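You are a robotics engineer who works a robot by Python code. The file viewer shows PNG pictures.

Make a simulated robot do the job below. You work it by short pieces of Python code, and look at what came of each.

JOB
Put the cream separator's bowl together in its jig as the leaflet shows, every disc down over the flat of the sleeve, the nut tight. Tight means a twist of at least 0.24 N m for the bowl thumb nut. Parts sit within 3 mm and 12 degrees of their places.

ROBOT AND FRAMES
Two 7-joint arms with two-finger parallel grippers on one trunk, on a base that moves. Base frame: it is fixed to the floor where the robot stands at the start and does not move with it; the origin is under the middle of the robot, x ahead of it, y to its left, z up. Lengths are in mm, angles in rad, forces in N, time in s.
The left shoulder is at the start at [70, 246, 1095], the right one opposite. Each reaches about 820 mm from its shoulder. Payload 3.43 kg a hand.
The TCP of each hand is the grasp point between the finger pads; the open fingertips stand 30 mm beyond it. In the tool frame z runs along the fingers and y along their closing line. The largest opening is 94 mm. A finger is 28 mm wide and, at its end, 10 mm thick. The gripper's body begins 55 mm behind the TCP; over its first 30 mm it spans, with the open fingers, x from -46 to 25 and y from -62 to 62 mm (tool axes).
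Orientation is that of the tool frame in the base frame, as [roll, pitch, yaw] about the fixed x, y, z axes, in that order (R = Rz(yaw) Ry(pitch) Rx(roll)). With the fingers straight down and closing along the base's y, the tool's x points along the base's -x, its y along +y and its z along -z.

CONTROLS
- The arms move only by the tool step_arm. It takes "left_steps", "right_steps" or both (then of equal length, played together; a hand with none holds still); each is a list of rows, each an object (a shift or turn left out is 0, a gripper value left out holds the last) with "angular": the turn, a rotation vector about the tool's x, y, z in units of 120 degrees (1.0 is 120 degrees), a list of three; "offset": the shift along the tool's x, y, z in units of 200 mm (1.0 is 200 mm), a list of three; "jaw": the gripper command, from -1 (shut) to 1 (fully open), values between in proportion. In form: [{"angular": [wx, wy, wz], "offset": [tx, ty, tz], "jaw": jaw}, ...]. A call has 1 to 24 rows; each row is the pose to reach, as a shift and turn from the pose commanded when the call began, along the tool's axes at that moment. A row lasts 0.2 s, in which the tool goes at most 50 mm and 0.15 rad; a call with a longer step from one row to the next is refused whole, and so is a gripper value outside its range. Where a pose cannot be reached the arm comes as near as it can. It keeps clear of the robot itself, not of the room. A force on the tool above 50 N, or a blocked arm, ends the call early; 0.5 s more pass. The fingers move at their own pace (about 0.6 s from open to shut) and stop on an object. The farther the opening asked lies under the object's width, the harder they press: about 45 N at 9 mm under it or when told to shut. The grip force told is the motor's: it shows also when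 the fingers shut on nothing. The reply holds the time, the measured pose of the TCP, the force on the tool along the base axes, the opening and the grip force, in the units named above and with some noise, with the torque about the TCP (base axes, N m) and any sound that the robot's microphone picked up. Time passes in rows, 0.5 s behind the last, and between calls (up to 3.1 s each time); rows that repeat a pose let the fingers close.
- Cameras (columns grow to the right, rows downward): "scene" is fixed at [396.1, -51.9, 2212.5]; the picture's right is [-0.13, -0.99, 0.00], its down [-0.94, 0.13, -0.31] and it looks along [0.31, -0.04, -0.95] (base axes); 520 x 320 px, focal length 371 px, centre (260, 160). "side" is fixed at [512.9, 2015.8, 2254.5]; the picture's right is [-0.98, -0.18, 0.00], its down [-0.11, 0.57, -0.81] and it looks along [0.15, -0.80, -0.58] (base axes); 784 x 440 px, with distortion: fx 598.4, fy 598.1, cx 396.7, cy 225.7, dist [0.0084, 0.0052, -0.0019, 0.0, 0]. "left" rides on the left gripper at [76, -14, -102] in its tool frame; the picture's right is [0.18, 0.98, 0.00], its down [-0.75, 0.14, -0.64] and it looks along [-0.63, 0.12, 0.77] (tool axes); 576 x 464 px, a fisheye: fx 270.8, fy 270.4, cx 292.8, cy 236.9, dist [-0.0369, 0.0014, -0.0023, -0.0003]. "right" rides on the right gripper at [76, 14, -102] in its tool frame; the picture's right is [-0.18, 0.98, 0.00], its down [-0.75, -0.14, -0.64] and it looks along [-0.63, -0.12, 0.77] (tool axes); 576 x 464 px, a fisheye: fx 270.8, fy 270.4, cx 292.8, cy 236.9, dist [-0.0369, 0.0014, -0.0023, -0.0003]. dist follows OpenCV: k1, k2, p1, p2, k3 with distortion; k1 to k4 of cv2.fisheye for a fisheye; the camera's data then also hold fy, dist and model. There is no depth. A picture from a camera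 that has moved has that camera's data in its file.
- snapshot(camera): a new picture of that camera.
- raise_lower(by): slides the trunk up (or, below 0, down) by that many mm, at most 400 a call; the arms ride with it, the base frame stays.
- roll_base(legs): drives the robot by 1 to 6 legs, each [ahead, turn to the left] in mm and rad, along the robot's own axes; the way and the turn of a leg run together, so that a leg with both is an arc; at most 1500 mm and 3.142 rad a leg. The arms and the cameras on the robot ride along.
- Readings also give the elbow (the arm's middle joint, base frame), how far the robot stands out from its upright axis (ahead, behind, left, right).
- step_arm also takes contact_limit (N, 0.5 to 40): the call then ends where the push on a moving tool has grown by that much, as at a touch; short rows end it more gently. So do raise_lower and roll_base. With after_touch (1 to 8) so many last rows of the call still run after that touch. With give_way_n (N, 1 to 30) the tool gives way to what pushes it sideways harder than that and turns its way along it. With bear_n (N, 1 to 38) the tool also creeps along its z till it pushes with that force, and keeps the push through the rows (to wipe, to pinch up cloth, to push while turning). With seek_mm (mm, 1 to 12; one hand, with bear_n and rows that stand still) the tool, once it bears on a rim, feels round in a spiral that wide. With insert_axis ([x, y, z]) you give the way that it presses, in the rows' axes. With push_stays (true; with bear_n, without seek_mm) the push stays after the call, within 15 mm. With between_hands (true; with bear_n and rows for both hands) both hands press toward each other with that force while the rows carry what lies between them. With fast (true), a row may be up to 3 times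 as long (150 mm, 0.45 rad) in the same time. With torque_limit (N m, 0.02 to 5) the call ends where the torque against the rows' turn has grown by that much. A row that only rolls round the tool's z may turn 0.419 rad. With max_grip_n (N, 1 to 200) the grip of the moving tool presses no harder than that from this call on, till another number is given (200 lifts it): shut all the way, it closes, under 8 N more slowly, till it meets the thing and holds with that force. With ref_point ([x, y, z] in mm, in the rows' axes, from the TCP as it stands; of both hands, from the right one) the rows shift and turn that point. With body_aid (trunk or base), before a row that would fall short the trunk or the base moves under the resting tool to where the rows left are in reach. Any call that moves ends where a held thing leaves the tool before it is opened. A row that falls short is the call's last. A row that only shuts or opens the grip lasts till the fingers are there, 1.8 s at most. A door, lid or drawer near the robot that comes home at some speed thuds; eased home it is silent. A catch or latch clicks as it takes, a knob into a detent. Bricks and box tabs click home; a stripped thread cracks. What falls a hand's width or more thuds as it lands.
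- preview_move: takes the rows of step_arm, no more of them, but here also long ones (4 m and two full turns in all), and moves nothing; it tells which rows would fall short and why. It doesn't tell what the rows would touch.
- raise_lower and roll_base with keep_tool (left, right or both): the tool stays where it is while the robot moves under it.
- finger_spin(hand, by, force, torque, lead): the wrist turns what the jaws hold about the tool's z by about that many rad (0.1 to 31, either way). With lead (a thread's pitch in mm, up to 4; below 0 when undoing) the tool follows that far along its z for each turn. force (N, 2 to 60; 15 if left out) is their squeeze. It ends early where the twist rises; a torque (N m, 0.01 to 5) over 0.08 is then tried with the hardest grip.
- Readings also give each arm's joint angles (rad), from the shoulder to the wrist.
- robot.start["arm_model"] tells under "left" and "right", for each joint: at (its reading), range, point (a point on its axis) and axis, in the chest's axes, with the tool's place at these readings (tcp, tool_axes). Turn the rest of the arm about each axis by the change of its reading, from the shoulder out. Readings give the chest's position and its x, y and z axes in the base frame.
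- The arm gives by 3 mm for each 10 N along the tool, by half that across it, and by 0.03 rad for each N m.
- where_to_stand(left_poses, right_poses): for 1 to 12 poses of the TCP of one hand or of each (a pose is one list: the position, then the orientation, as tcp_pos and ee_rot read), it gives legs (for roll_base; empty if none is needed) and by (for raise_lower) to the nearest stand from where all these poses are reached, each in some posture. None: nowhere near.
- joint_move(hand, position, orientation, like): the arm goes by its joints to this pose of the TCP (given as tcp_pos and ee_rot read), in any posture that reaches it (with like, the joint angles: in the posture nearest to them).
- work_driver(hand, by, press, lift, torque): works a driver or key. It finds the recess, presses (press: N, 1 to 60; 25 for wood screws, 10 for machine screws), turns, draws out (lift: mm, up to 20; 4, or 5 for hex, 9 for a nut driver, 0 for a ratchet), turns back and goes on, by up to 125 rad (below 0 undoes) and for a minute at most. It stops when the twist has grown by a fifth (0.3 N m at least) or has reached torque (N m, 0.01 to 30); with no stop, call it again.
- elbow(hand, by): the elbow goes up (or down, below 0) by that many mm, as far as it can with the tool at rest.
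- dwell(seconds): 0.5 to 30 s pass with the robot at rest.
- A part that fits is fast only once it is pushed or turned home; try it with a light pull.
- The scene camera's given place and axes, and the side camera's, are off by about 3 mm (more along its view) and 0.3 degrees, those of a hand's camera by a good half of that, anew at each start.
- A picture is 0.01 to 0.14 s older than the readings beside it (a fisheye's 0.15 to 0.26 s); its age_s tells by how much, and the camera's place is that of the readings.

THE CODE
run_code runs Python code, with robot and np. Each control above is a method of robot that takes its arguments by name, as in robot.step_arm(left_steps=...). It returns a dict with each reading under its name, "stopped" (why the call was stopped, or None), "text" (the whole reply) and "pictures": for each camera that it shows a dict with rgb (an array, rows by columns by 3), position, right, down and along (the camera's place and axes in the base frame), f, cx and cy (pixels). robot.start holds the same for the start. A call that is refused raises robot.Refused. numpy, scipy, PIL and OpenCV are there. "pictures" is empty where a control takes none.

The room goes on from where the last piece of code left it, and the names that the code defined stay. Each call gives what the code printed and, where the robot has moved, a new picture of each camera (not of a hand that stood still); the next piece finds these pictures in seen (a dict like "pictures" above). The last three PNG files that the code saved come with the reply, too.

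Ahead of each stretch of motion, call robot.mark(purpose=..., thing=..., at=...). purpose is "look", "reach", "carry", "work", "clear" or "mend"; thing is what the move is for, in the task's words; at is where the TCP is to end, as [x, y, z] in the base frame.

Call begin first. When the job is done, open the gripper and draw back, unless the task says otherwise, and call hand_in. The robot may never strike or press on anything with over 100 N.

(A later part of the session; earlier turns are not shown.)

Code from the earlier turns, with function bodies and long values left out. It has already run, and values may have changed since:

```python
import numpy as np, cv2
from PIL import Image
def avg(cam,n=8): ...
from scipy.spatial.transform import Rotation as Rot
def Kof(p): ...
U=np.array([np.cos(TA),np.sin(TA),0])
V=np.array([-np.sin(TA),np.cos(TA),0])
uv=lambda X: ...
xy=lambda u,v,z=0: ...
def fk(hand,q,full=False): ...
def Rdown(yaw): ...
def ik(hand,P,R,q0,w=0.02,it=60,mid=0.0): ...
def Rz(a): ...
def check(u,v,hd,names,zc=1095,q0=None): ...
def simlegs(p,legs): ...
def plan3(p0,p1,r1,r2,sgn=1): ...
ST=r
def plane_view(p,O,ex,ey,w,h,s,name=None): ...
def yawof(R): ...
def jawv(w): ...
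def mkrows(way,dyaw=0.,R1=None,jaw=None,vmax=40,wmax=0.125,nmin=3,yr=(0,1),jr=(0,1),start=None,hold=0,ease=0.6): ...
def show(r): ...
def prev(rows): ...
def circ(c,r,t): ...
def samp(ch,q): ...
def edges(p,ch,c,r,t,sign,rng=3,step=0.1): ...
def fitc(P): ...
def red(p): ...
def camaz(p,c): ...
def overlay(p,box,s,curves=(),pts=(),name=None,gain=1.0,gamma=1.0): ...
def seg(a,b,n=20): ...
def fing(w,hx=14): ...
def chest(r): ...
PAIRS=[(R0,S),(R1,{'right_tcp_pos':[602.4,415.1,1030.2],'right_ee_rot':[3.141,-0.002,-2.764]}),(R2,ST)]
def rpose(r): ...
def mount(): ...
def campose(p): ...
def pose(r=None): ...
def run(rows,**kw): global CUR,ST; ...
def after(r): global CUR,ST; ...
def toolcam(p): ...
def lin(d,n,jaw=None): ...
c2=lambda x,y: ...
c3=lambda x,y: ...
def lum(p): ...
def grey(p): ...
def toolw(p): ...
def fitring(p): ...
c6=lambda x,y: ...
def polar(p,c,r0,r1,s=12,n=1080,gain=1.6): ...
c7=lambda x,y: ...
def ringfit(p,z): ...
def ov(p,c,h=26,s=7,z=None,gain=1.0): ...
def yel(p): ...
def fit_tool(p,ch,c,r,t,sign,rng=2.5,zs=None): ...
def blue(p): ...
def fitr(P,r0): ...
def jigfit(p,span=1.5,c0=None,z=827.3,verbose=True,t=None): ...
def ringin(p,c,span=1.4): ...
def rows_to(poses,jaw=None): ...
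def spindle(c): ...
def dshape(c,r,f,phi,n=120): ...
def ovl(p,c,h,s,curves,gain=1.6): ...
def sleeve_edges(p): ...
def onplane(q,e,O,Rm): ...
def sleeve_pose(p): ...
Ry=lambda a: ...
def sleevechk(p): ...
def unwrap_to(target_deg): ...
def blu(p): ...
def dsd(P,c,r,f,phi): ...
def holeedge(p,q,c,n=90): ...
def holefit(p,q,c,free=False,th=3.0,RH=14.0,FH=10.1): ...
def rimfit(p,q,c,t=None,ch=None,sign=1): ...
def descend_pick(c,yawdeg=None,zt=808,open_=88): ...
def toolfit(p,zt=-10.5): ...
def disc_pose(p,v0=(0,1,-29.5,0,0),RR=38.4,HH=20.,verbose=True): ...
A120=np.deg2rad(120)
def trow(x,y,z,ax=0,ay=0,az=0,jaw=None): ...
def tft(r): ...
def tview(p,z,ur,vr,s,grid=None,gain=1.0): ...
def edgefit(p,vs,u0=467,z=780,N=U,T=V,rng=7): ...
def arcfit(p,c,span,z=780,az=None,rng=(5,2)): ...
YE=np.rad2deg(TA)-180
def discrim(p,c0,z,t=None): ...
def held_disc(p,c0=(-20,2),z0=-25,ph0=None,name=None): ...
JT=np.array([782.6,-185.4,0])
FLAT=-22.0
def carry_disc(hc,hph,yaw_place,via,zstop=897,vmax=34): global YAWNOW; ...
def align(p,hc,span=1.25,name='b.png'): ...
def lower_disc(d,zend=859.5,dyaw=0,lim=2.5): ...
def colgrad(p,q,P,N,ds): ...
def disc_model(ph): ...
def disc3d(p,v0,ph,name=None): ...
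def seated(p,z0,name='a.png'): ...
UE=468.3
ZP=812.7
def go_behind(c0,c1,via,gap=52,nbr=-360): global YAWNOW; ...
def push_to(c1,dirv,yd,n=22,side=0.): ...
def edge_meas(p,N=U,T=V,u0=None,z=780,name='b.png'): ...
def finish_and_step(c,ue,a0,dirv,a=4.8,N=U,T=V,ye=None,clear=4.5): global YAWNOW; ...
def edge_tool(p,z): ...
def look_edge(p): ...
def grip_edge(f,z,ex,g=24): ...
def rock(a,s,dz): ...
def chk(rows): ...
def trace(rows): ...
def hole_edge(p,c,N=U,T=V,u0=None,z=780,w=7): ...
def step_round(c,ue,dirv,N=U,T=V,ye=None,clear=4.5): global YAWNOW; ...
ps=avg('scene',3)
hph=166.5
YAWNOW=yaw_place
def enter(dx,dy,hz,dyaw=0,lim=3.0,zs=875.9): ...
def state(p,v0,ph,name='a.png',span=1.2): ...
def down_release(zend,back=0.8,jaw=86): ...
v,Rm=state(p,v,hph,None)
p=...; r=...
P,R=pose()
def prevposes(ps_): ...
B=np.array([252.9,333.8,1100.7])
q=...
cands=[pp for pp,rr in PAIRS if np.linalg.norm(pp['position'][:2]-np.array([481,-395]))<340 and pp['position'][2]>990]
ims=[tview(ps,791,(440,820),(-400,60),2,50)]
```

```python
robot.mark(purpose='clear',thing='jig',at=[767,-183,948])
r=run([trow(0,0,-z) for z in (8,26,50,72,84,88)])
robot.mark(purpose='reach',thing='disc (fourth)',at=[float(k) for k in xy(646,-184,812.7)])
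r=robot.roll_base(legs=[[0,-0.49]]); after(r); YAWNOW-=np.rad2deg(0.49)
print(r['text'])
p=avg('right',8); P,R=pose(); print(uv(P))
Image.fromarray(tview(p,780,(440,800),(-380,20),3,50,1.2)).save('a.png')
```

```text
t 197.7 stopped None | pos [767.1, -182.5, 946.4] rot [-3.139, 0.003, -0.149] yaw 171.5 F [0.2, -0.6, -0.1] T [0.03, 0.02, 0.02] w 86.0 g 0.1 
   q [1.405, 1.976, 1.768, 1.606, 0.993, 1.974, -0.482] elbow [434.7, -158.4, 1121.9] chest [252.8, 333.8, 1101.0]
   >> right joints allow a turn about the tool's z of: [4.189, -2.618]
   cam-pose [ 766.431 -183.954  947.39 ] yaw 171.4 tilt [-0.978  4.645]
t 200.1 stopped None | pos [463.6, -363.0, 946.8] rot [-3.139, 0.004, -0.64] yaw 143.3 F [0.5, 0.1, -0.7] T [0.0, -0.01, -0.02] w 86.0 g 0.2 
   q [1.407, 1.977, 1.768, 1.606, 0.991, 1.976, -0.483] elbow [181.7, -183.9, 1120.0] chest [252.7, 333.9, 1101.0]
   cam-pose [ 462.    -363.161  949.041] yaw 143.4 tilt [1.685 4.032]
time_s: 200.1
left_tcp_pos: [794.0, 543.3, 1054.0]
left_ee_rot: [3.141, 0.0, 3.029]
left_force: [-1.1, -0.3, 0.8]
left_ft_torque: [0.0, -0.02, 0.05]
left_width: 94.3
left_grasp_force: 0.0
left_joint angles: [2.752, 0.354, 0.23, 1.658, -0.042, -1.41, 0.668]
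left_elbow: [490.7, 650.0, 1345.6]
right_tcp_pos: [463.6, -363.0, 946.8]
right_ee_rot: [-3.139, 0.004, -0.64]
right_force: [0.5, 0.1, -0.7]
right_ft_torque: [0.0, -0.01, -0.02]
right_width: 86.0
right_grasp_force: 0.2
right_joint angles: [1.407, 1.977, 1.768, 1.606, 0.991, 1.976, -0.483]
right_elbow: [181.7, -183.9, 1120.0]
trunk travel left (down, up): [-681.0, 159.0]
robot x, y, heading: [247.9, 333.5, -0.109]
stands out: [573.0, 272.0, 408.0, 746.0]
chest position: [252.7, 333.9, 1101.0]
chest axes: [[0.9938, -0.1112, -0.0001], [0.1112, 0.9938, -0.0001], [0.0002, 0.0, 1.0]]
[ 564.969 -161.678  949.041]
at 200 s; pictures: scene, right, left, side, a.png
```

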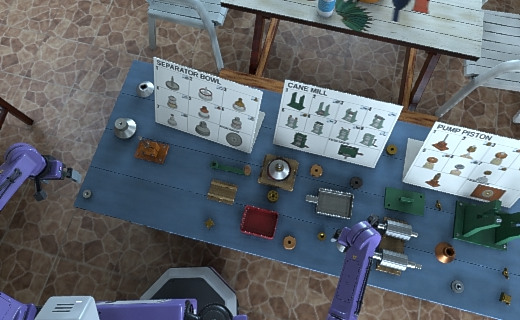

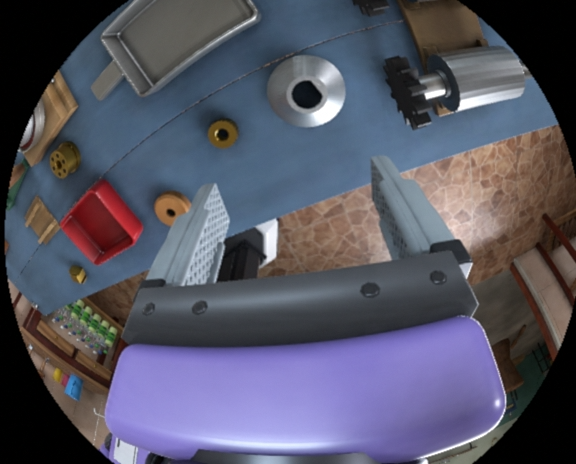

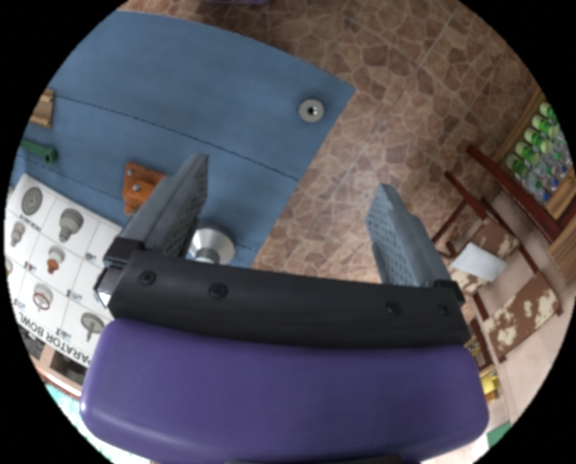

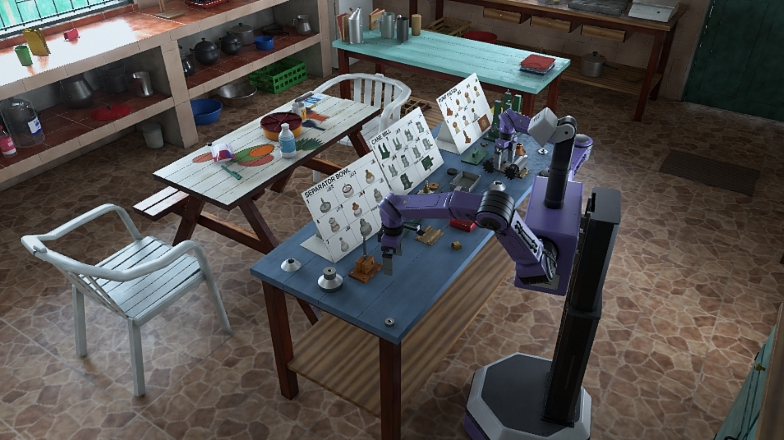

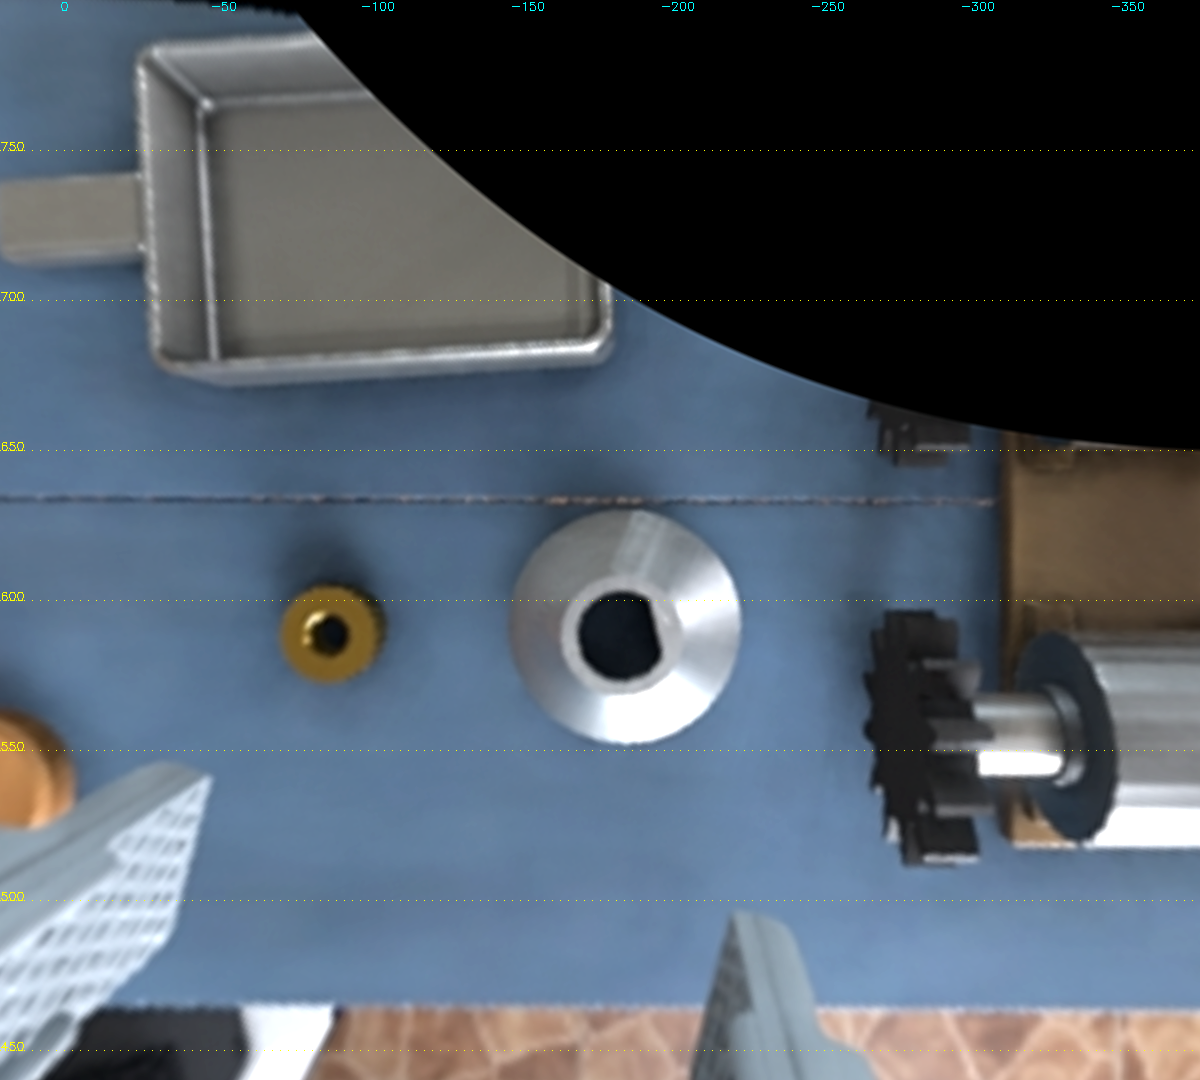

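```python
c0,res=arcfit(p,xy(591,-188,0),3.1,780); print(c0,uv(c0),res); c0=c0*[1,1,0]+U*1.5+V*1.0
dirv=-U.copy(); yd=YE; Bk=c0+U*51.5
rows=mkrows([Bk-U*22+V*7+[0,0,905],Bk+[0,0,850],Bk+[0,0,ZP+1.5]],unwrap_to(yd),jaw=44,vmax=24,yr=(0,0.6),jr=(0.05,0.6))
chk(rows); rr=prev(rows)
if 'every row' in rr['text']:
    r=run(rows); YAWNOW=yd
    p=avg('right',6); P,R=pose(); c,res=arcfit(p,c0,0.5,780); print(uv(c),res,'in tool',R.T@(np.array([c[0],c[1],P[2]])-P))
```

```text
[ 476.327 -397.763  780.   ] [ 591.308 -188.301  780.   ] 0.5862063017848413
10 rows, max step 22.1 mm 0.054 rad
10 rows: every row is in reach
t 202.8 stopped None | pos [526.1, -417.0, 812.8] rot [3.14, 0.006, -0.392] yaw 157.5 F [-0.1, -0.2, 0.3] T [-0.01, -0.02, -0.03] w 50.0 g 0.1 
   q [1.346, 1.609, 1.471, 1.134, 1.269, 1.529, -0.663] elbow [278.8, -208.0, 1090.9] chest [252.5, 333.8, 1101.0]
   >> right joints allow a turn about the tool's z of: [3.665, -2.269]
   cam-pose [ 525.803 -418.661  812.506] yaw 157.7 tilt [-3.204 -0.108]
[ 593.564 -187.294  780.   ] 0.13705982975323394 in tool [-51.453  -1.537   0.148]
at 203 s; pictures: scene, right, side
```

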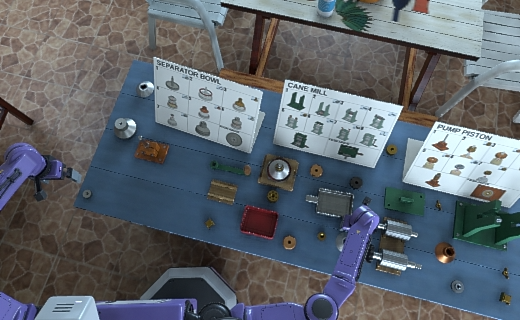

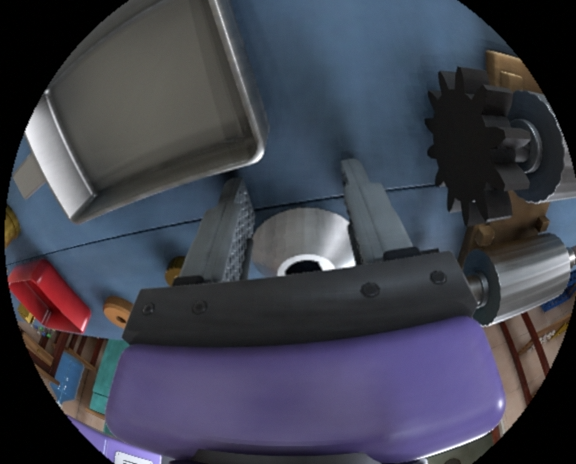

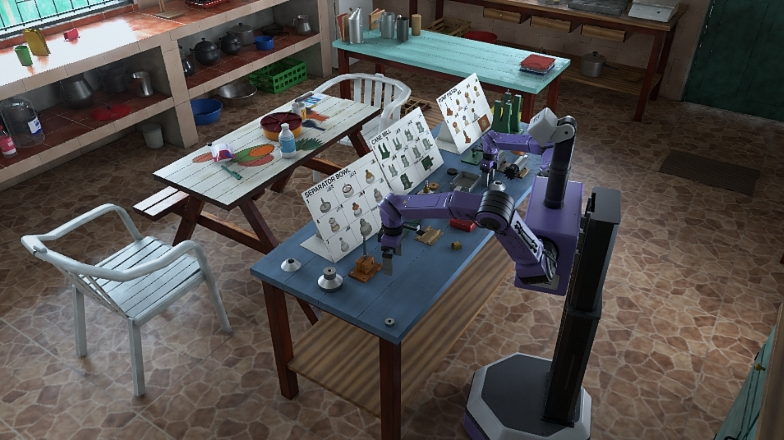

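```python
c1=xy(UE+12,-184,0)
robot.mark(purpose='work',thing='disc (fourth) slid to the table edge',at=[float(k) for k in c1-dirv*40+[0,0,ZP]])
P,R=pose(); E=c1-dirv*40+[0,0,ZP]; Rg=Rdown(np.deg2rad(yd)); S0=np.r_[(P-R[:,1]*2)[:2],ZP]
n=17; t=np.arange(1,n+1)/n; t=0.25*t+0.75*(3*t*t-2*t**3)
r=run(rows_to([(S0*(1-g)+E*g,Rg) for g in t],jaw=44))
p=avg('right',8); c,ue,a0=edge_meas(p); he=hole_edge(p,c); print(he)
```

```text
t 206.7 stopped None | pos [414.9, -366.7, 813.0] rot [3.141, -0.001, -0.384] yaw 158.0 F [-0.1, -0.5, 0.0] T [0.0, 0.0, 0.02] w 43.8 g 0.0 
   q [1.319, 2.04, 1.422, 1.628, 1.267, 1.41, -0.571] elbow [164.3, -176.3, 1123.3] chest [252.6, 333.2, 1102.3]
   >> right joints allow a turn about the tool's z of: [3.665, -2.443]
   cam-pose [ 413.877 -366.095  813.133] yaw 158.2 tilt [ 3.176 -1.408]
disc 482.7 -183.9 res 0.10 edge 467.9 467.6 margin 14.9
[467.7  467.9  468.15 468.3  467.65 467.8  468.1  468.35 468.05]
at 207 s; pictures: scene, right, side, b.png
```

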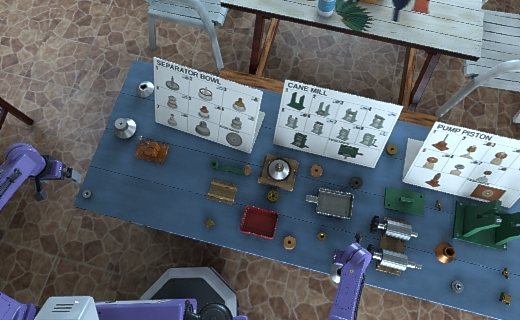

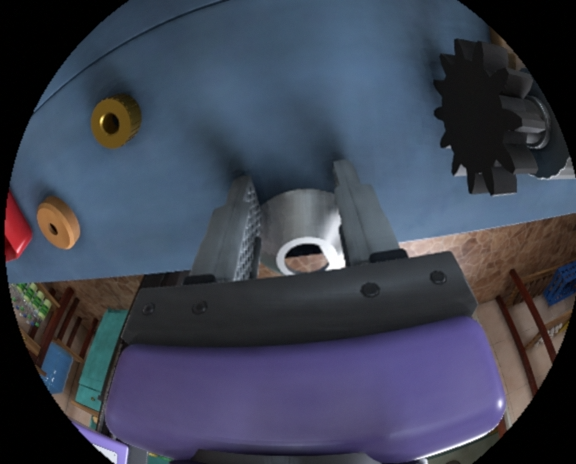

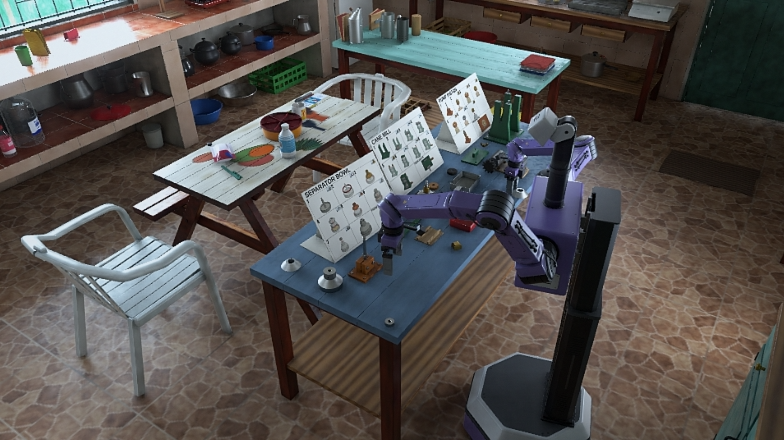

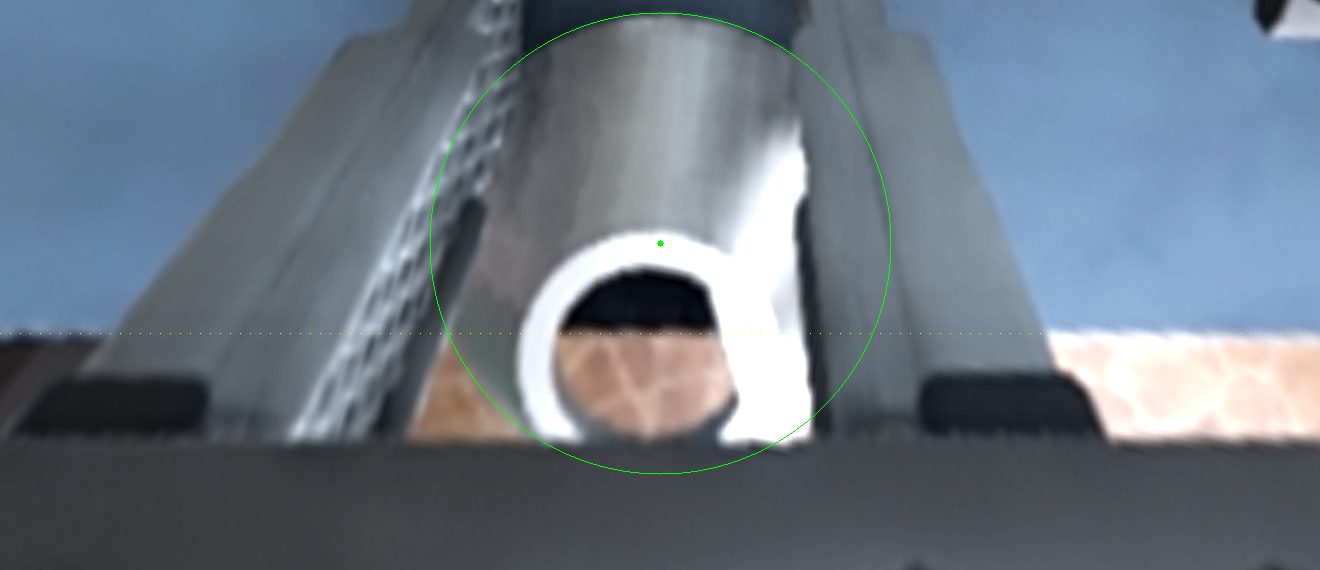

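```python
r=run([trow(-x,0,0) for x in (1.8,4.6,7.3,9.1,10.0)])
p=avg('right',8); c,ue,a0=edge_meas(p); he=hole_edge(p,c); print(he)
```

```text
t 208.0 stopped None | pos [403.9, -361.9, 814.3] rot [3.141, 0.0, -0.384] yaw 158.0 F [0.1, -0.9, 0.1] T [0.02, 0.04, 0.01] w 43.8 g 0.1 
   q [1.321, 2.073, 1.414, 1.658, 1.265, 1.403, -0.572] elbow [155.1, -174.0, 1125.5] chest [252.7, 333.2, 1102.3]
   >> right joints allow a turn about the tool's z of: [3.665, -2.443]
   cam-pose [ 402.483 -363.452  813.815] yaw 158.1 tilt [ 0.875 -0.673]
disc 470.6 -186.1 res 0.09 edge 465.3 465.4 margin 5.3
[470.15 470.5  470.9  471.25 465.   471.8  472.05 472.2  471.5 ]
at 208 s; pictures: scene, right, side, b.png
```

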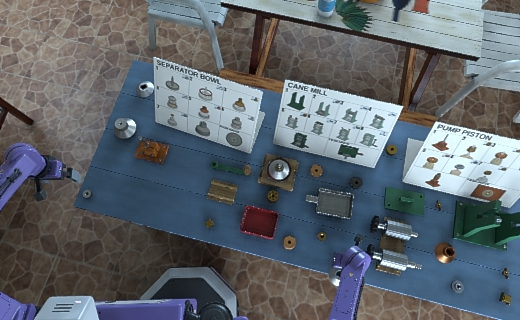

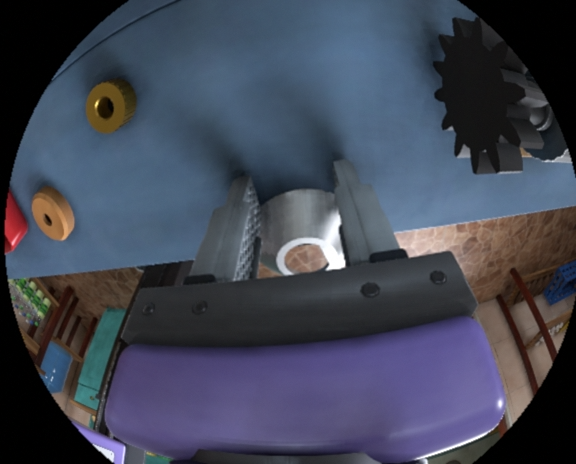

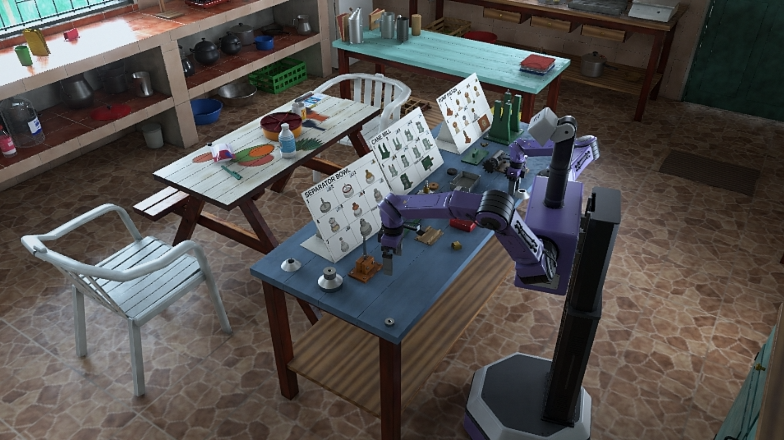

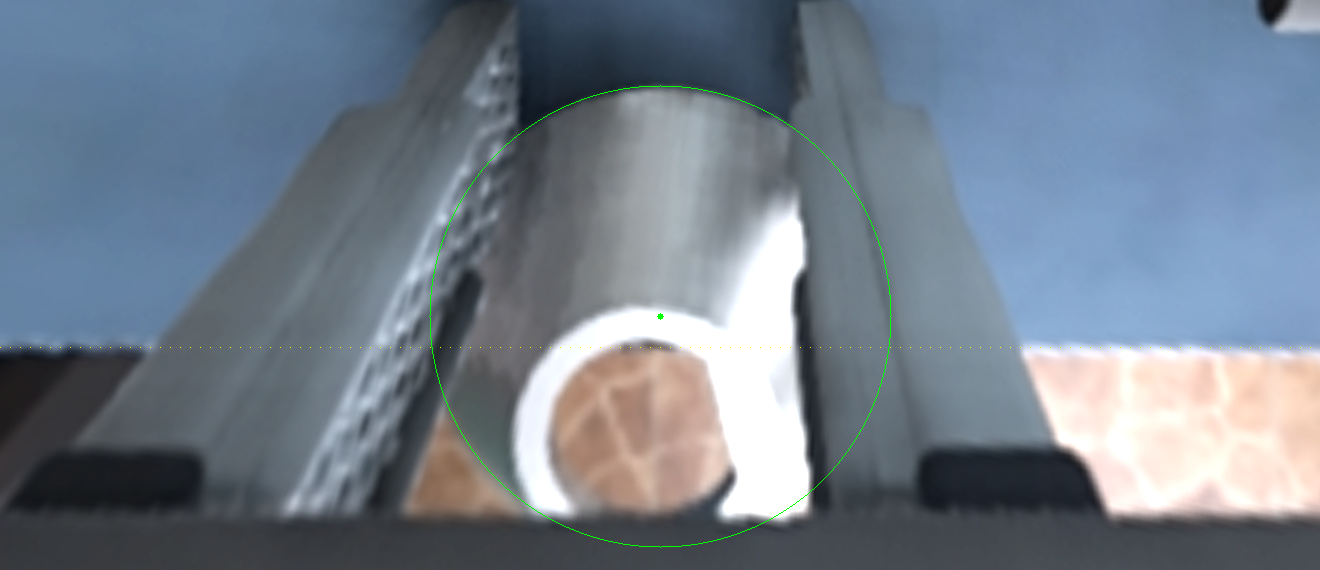

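```python
def step_round(c,ue,dirv,N=U,T=V,ye=None,clear=4.5,L=0.,zg=806.3):
    global YAWNOW
    ye=YE if ye is None else ye
    P,R=pose(); cv=(P+dirv*39)@T*0.5+c@T*0.5; G=N*(ue-14-clear)+T*cv
    st=mkrows([P-dirv*3+[0,0,12],(P+G)/2*[1,1,0]+[0,0,836],G+[0,0,824],G+[0,0,zg]],unwrap_to(ye),jaw=92,vmax=11,yr=(0.15,0.75),jr=(0.08,0.45))
    if L: st=rows_to([(P+dirv*L,R)]*2)+st
    assert chk(st); r=run(st); YAWNOW=ye; return r
robot.mark(purpose='reach',thing='disc (fourth) by its overhang',at=[float(k) for k in xy(448,-185,806)])
r=step_round(c,465.4,dirv,L=0.9)
f,z,ex=look_edge(avg('right',5))
```

```text
15 rows, max step 10.2 mm 0.001 rad
t 211.6 stopped None | pos [344.7, -339.0, 806.4] rot [3.141, 0.0, -0.391] yaw 157.6 F [0.0, 0.4, -0.6] T [0.01, 0.0, -0.01] w 91.9 g 0.1 
   q [1.326, 2.257, 1.346, 1.799, 1.26, 1.335, -0.586] elbow [110.4, -141.9, 1136.9] chest [253.3, 333.9, 1103.1]
   >> right joints allow a turn about the tool's z of: [4.189, -2.443]
   cam-pose [ 345.18  -340.057  805.875] yaw 157.6 tilt [ 3.128 -0.491]
disc in tool (array([-22.193,   0.83 ,  38.403]), np.float64(0.08125812564315993)) z -26.1 edge x -18.4 -19.3 margin 3.3
at 212 s; pictures: scene, right, side, b.png
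```

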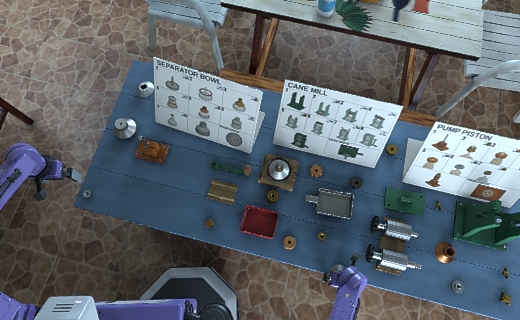

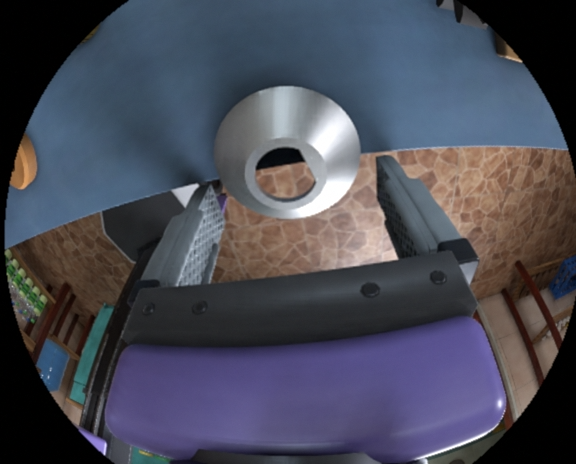

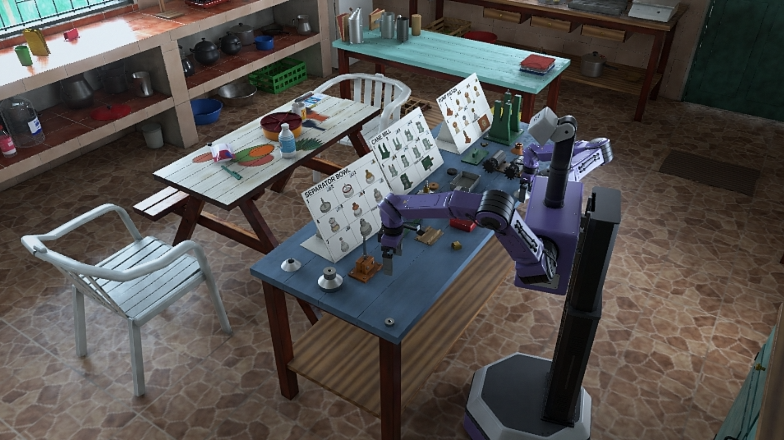

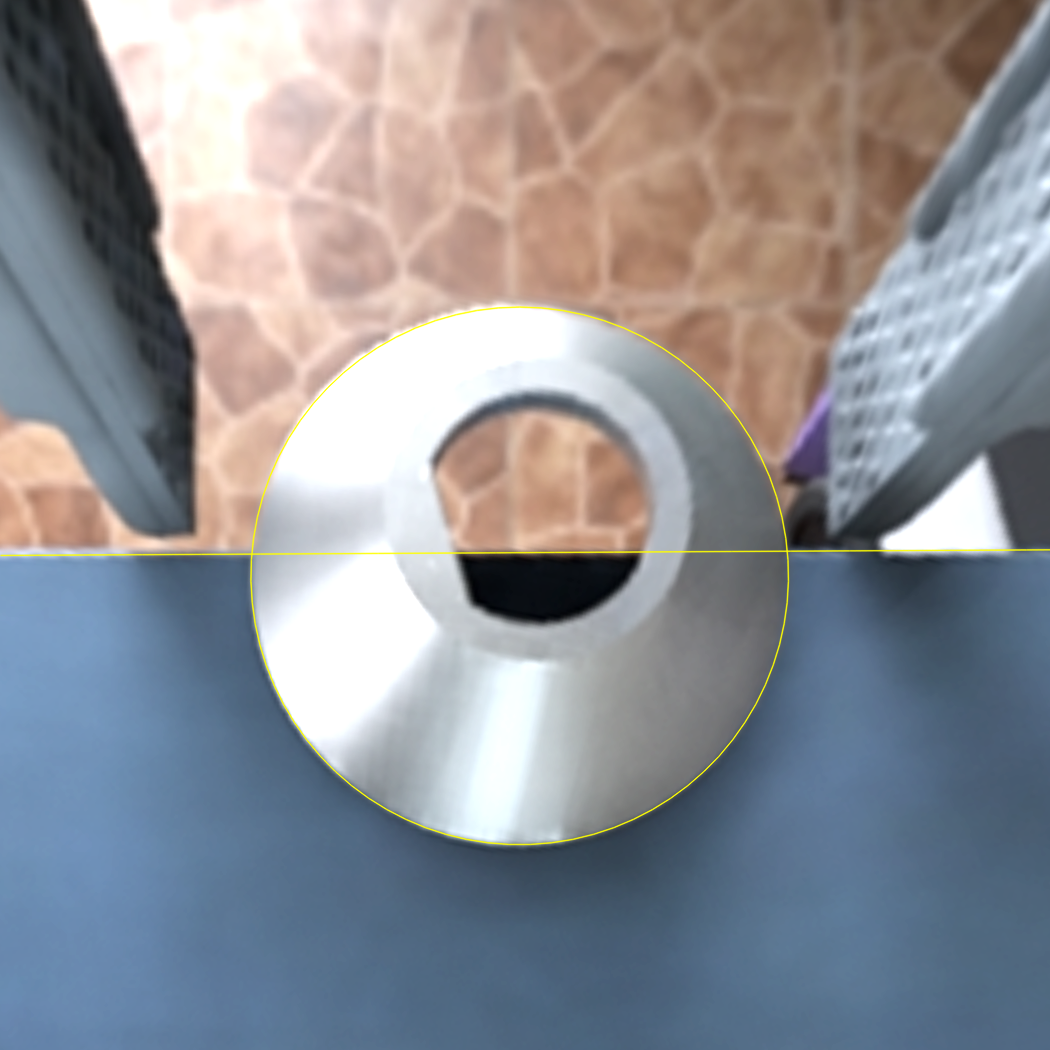

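```python
r=grip_edge(f,z,ex,g=15)
p=avg('right',6)
hc,hph=held_disc(p,c0=(-19.5,1.3),ph0=100,name='a.png'); print(hc)
```

```text
t 213.4 stopped None | pos [347.1, -337.7, 804.6] rot [3.141, 0.002, -0.391] yaw 157.6 F [-2.0, 0.3, 1.0] T [0.01, 0.04, 0.09] w 74.9 g 13.4 
   q [1.326, 2.248, 1.344, 1.796, 1.257, 1.339, -0.579] elbow [113.8, -143.4, 1134.5] chest [253.1, 334.1, 1103.1]
   >> right joints allow a turn about the tool's z of: [4.189, -2.443]
   cam-pose [ 346.852 -339.64   805.132] yaw 157.6 tilt [-0.338  0.237]
rim (array([-20.507,   1.437,  38.397]), np.float64(0.072547728263892)) z -23.7 flat 106.5
[-20.507   1.437  -3.721]
at 213 s; pictures: scene, right, side, a.png
```

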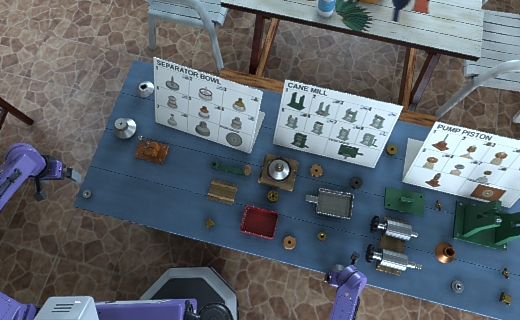

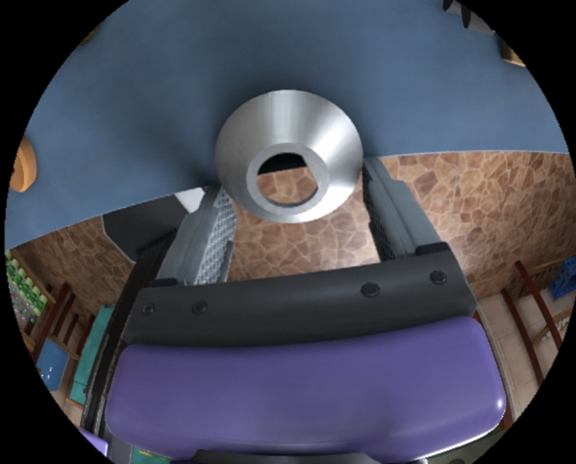

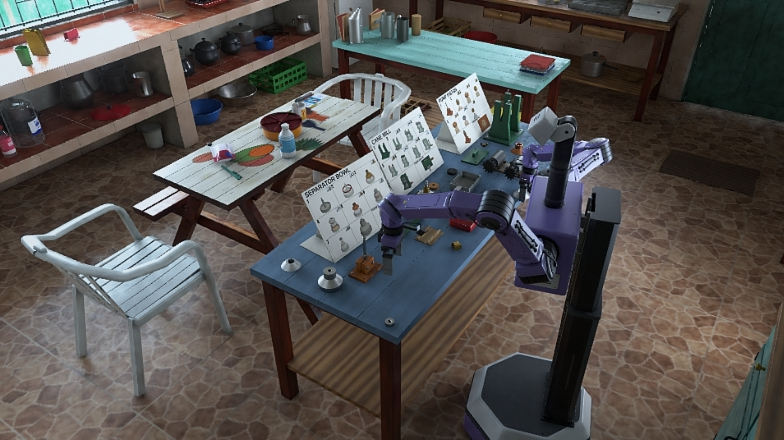

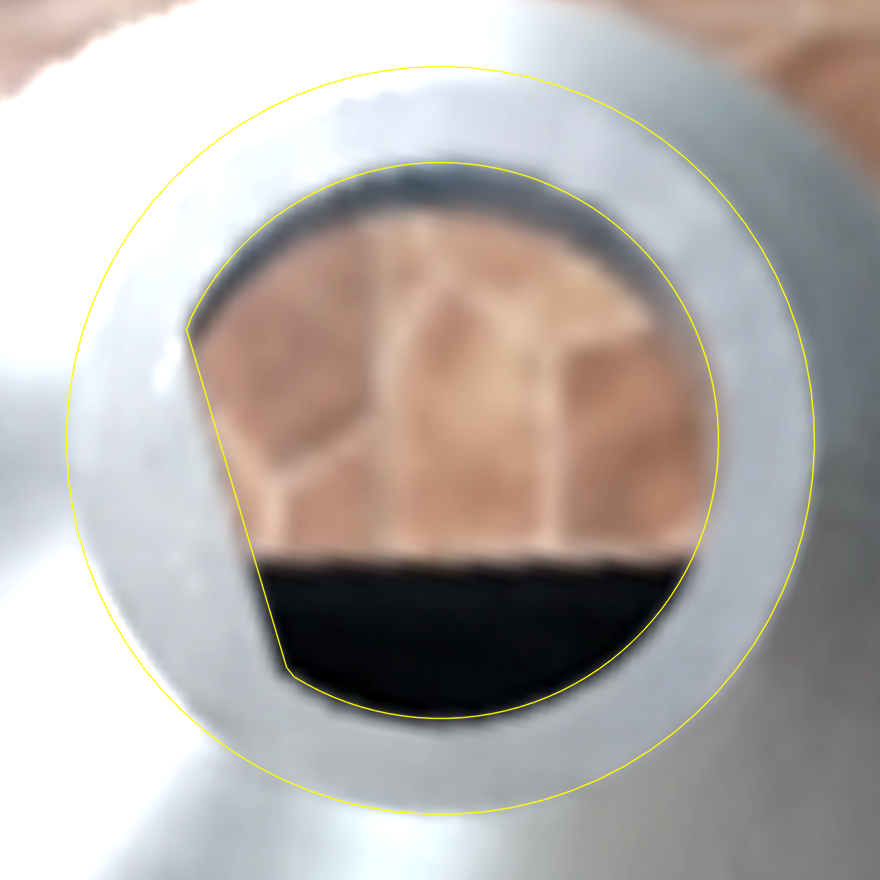

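```python
robot.mark(purpose='carry',thing='disc (fourth)',at=[771,-200,893])
r=run([trow(-0.4,0,-2),trow(-0.4,0,-5),trow(0,0,-9),trow(6,0,-14),trow(18,-2,-20),trow(32,-6,-28),trow(44,-12,-38),trow(52,-17,-46),trow(55,-19,-49)])
p=avg('right',6)
v,Rm=disc3d(p,[hc[0],hc[1],hc[2]-20,0,0],hph,'a.png')
hc,hph=held_disc(p,c0=v[:2],z0=v[2],ph0=hph,name='b.png'); hc=v[:3]+20*Rm[:,2]
```

```text
t 215.6 stopped None | pos [405.1, -342.5, 853.4] rot [3.141, 0.002, -0.391] yaw 157.6 F [0.3, 0.2, 0.1] T [0.03, 0.01, 0.0] w 74.6 g 13.3 
   q [1.257, 2.15, 1.555, 1.773, 1.25, 1.503, -0.553] elbow [139.0, -158.3, 1139.5] chest [253.2, 333.8, 1101.8]
   >> right joints allow a turn about the tool's z of: [3.665, -2.443]
   cam-pose [ 404.728 -342.87   854.058] yaw 157.7 tilt [-0.713  0.269]
disc rim [-20.486   1.367 -23.962] tilt mrad [10.852 -6.119] hole [-20.608   1.15   -3.964] res 0.13
rim (array([-20.479,   1.387,  38.41 ]), np.float64(0.06264575095994473)) z -23.7 flat 105.0
at 216 s; pictures: scene, right, side, a.png, b.png
```

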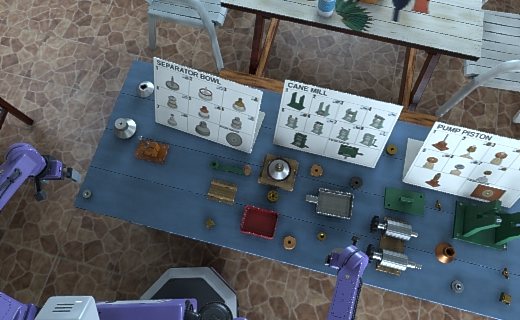

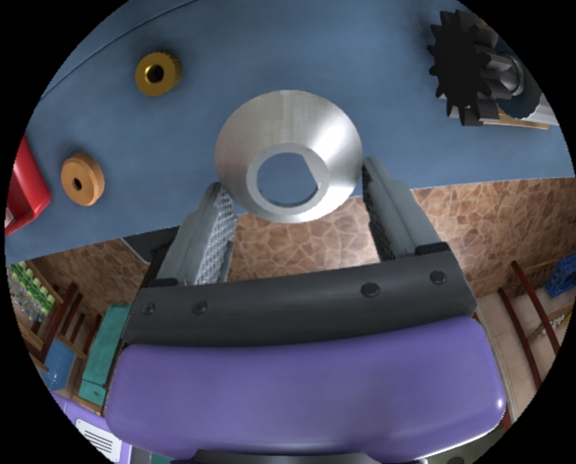

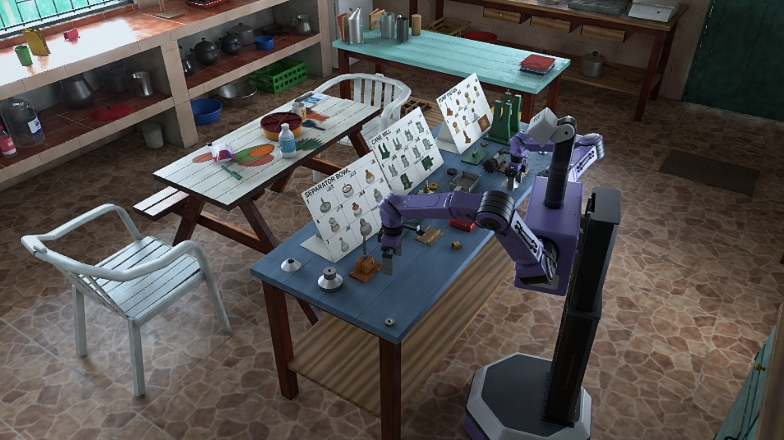

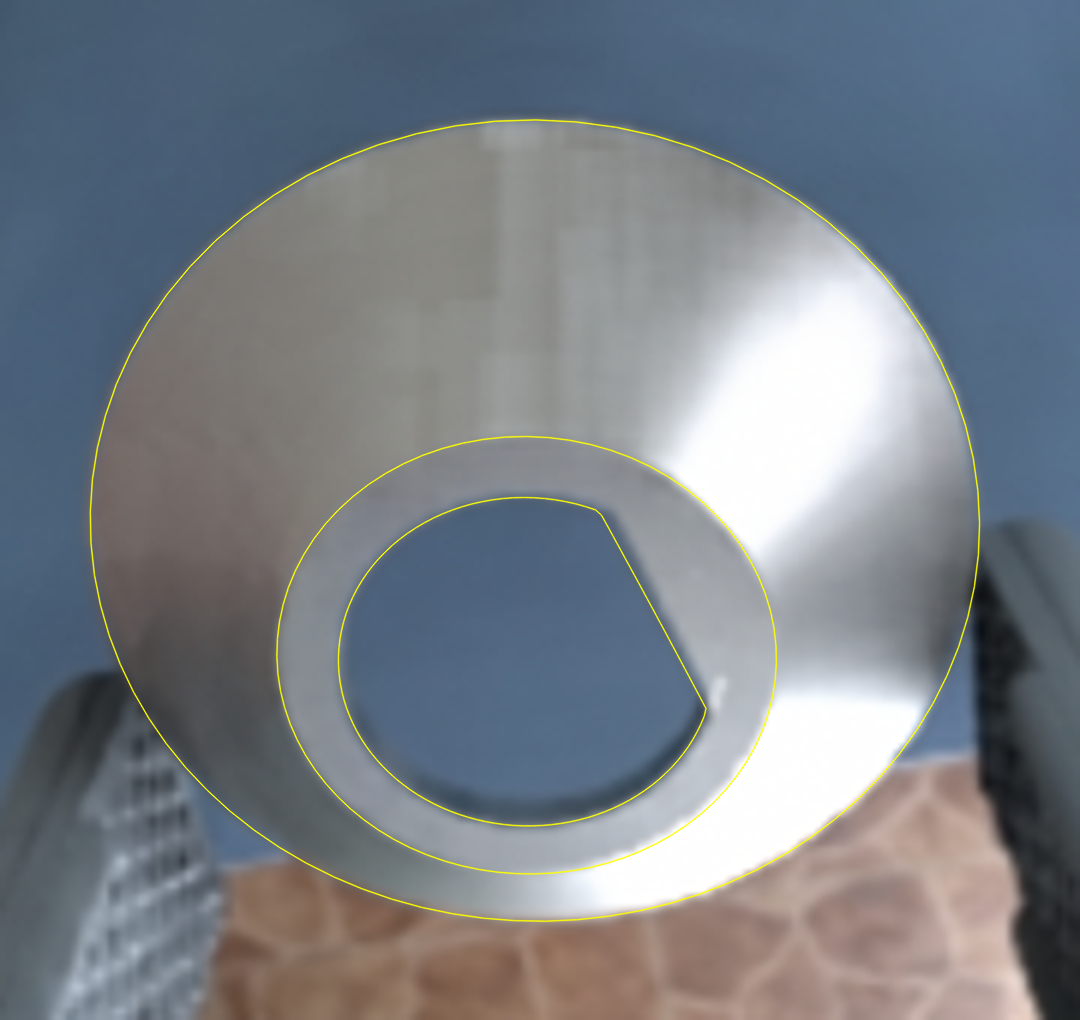

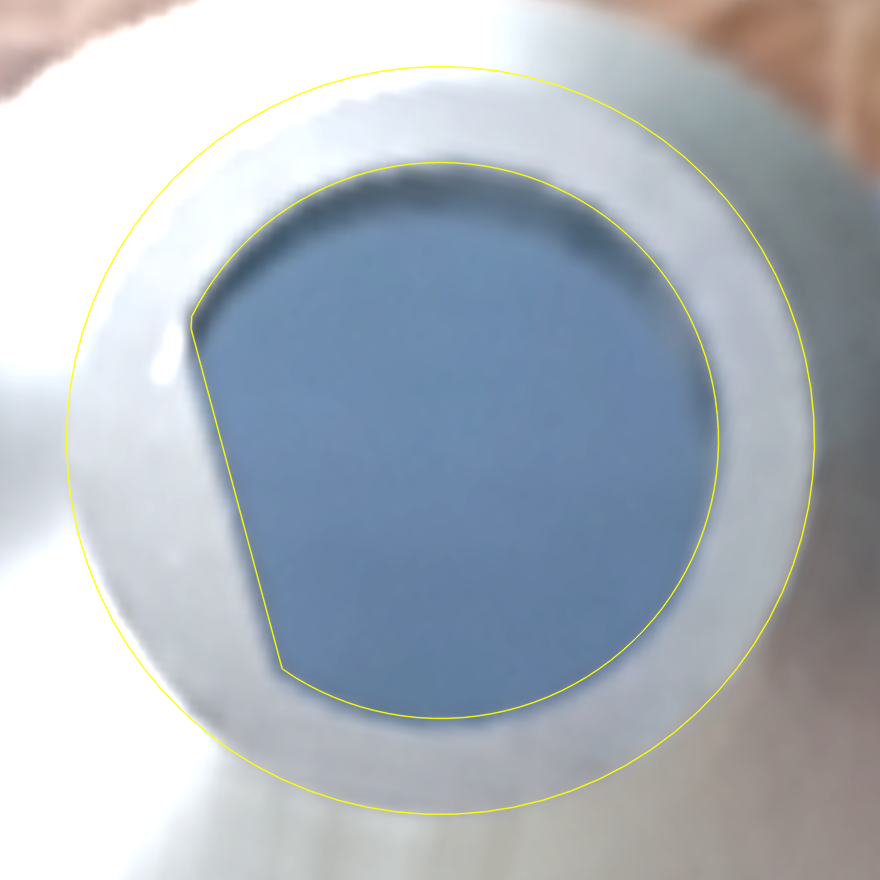

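```python
hph=104.5; yaw_place=FLAT-hph
Rg=Rdown(np.deg2rad(yaw_place)); T=JT-Rg@np.array([-hc[0],hc[1]-1.6,0]); P,R=pose()
d=(T-P)*[1,1,0]; dn=d/np.linalg.norm(d)
rows=mkrows([P*[1,1,0]+d*0.25+[0,0,905],P*[1,1,0]+d*0.65+[0,0,945],T-dn*22+[0,0,950],T+[0,0,944],T+[0,0,925],T+[0,0,893]],unwrap_to(yaw_place),vmax=32,yr=(0.02,0.8))
chk(rows); rr=prev(rows)
if 'every row' in rr['text']:
    r=run(rows); YAWNOW=yaw_place
    p=avg('right',8)
    v,Rm=disc3d(p,[hc[0],hc[1],hc[2]-20,0,0],hph,'a.png'); hc=v[:3]+20*Rm[:,2]
    h,jc=align(p,hc)
```

```text
19 rows, max step 31.7 mm 0.116 rad
19 rows: every row is in reach
t 220.0 stopped None | pos [773.1, -202.5, 893.8] rot [3.14, -0.005, 0.931] yaw -126.7 F [0.3, 0.1, -0.3] T [0.04, -0.03, 0.0] w 74.6 g 12.7 
   q [1.244, 1.011, 2.044, 1.155, 0.644, 2.059, -1.642] elbow [440.3, -169.7, 1056.1] chest [252.7, 334.6, 1100.4]
   >> right joints allow a turn about the tool's z of: [4.887, -1.396]
   cam-pose [ 772.393 -203.927  894.843] yaw -126.7 tilt [3.628 4.757]
disc rim [-20.578   1.32  -23.825] tilt mrad [ 2.43  -2.469] hole [-20.627   1.272  -3.825] res 0.18
jig free (array([ 784.464, -185.84 ,   49.816]), np.float64(0.07077088361847217)) fixed r [ 784.283 -185.982  827.3  ]
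hole [ 785.755 -188.131  891.142] off [ 1.471 -2.15 ] in tool [-0.844  2.464]
at 220 s; pictures: scene, right, side, a.png, b.png
```

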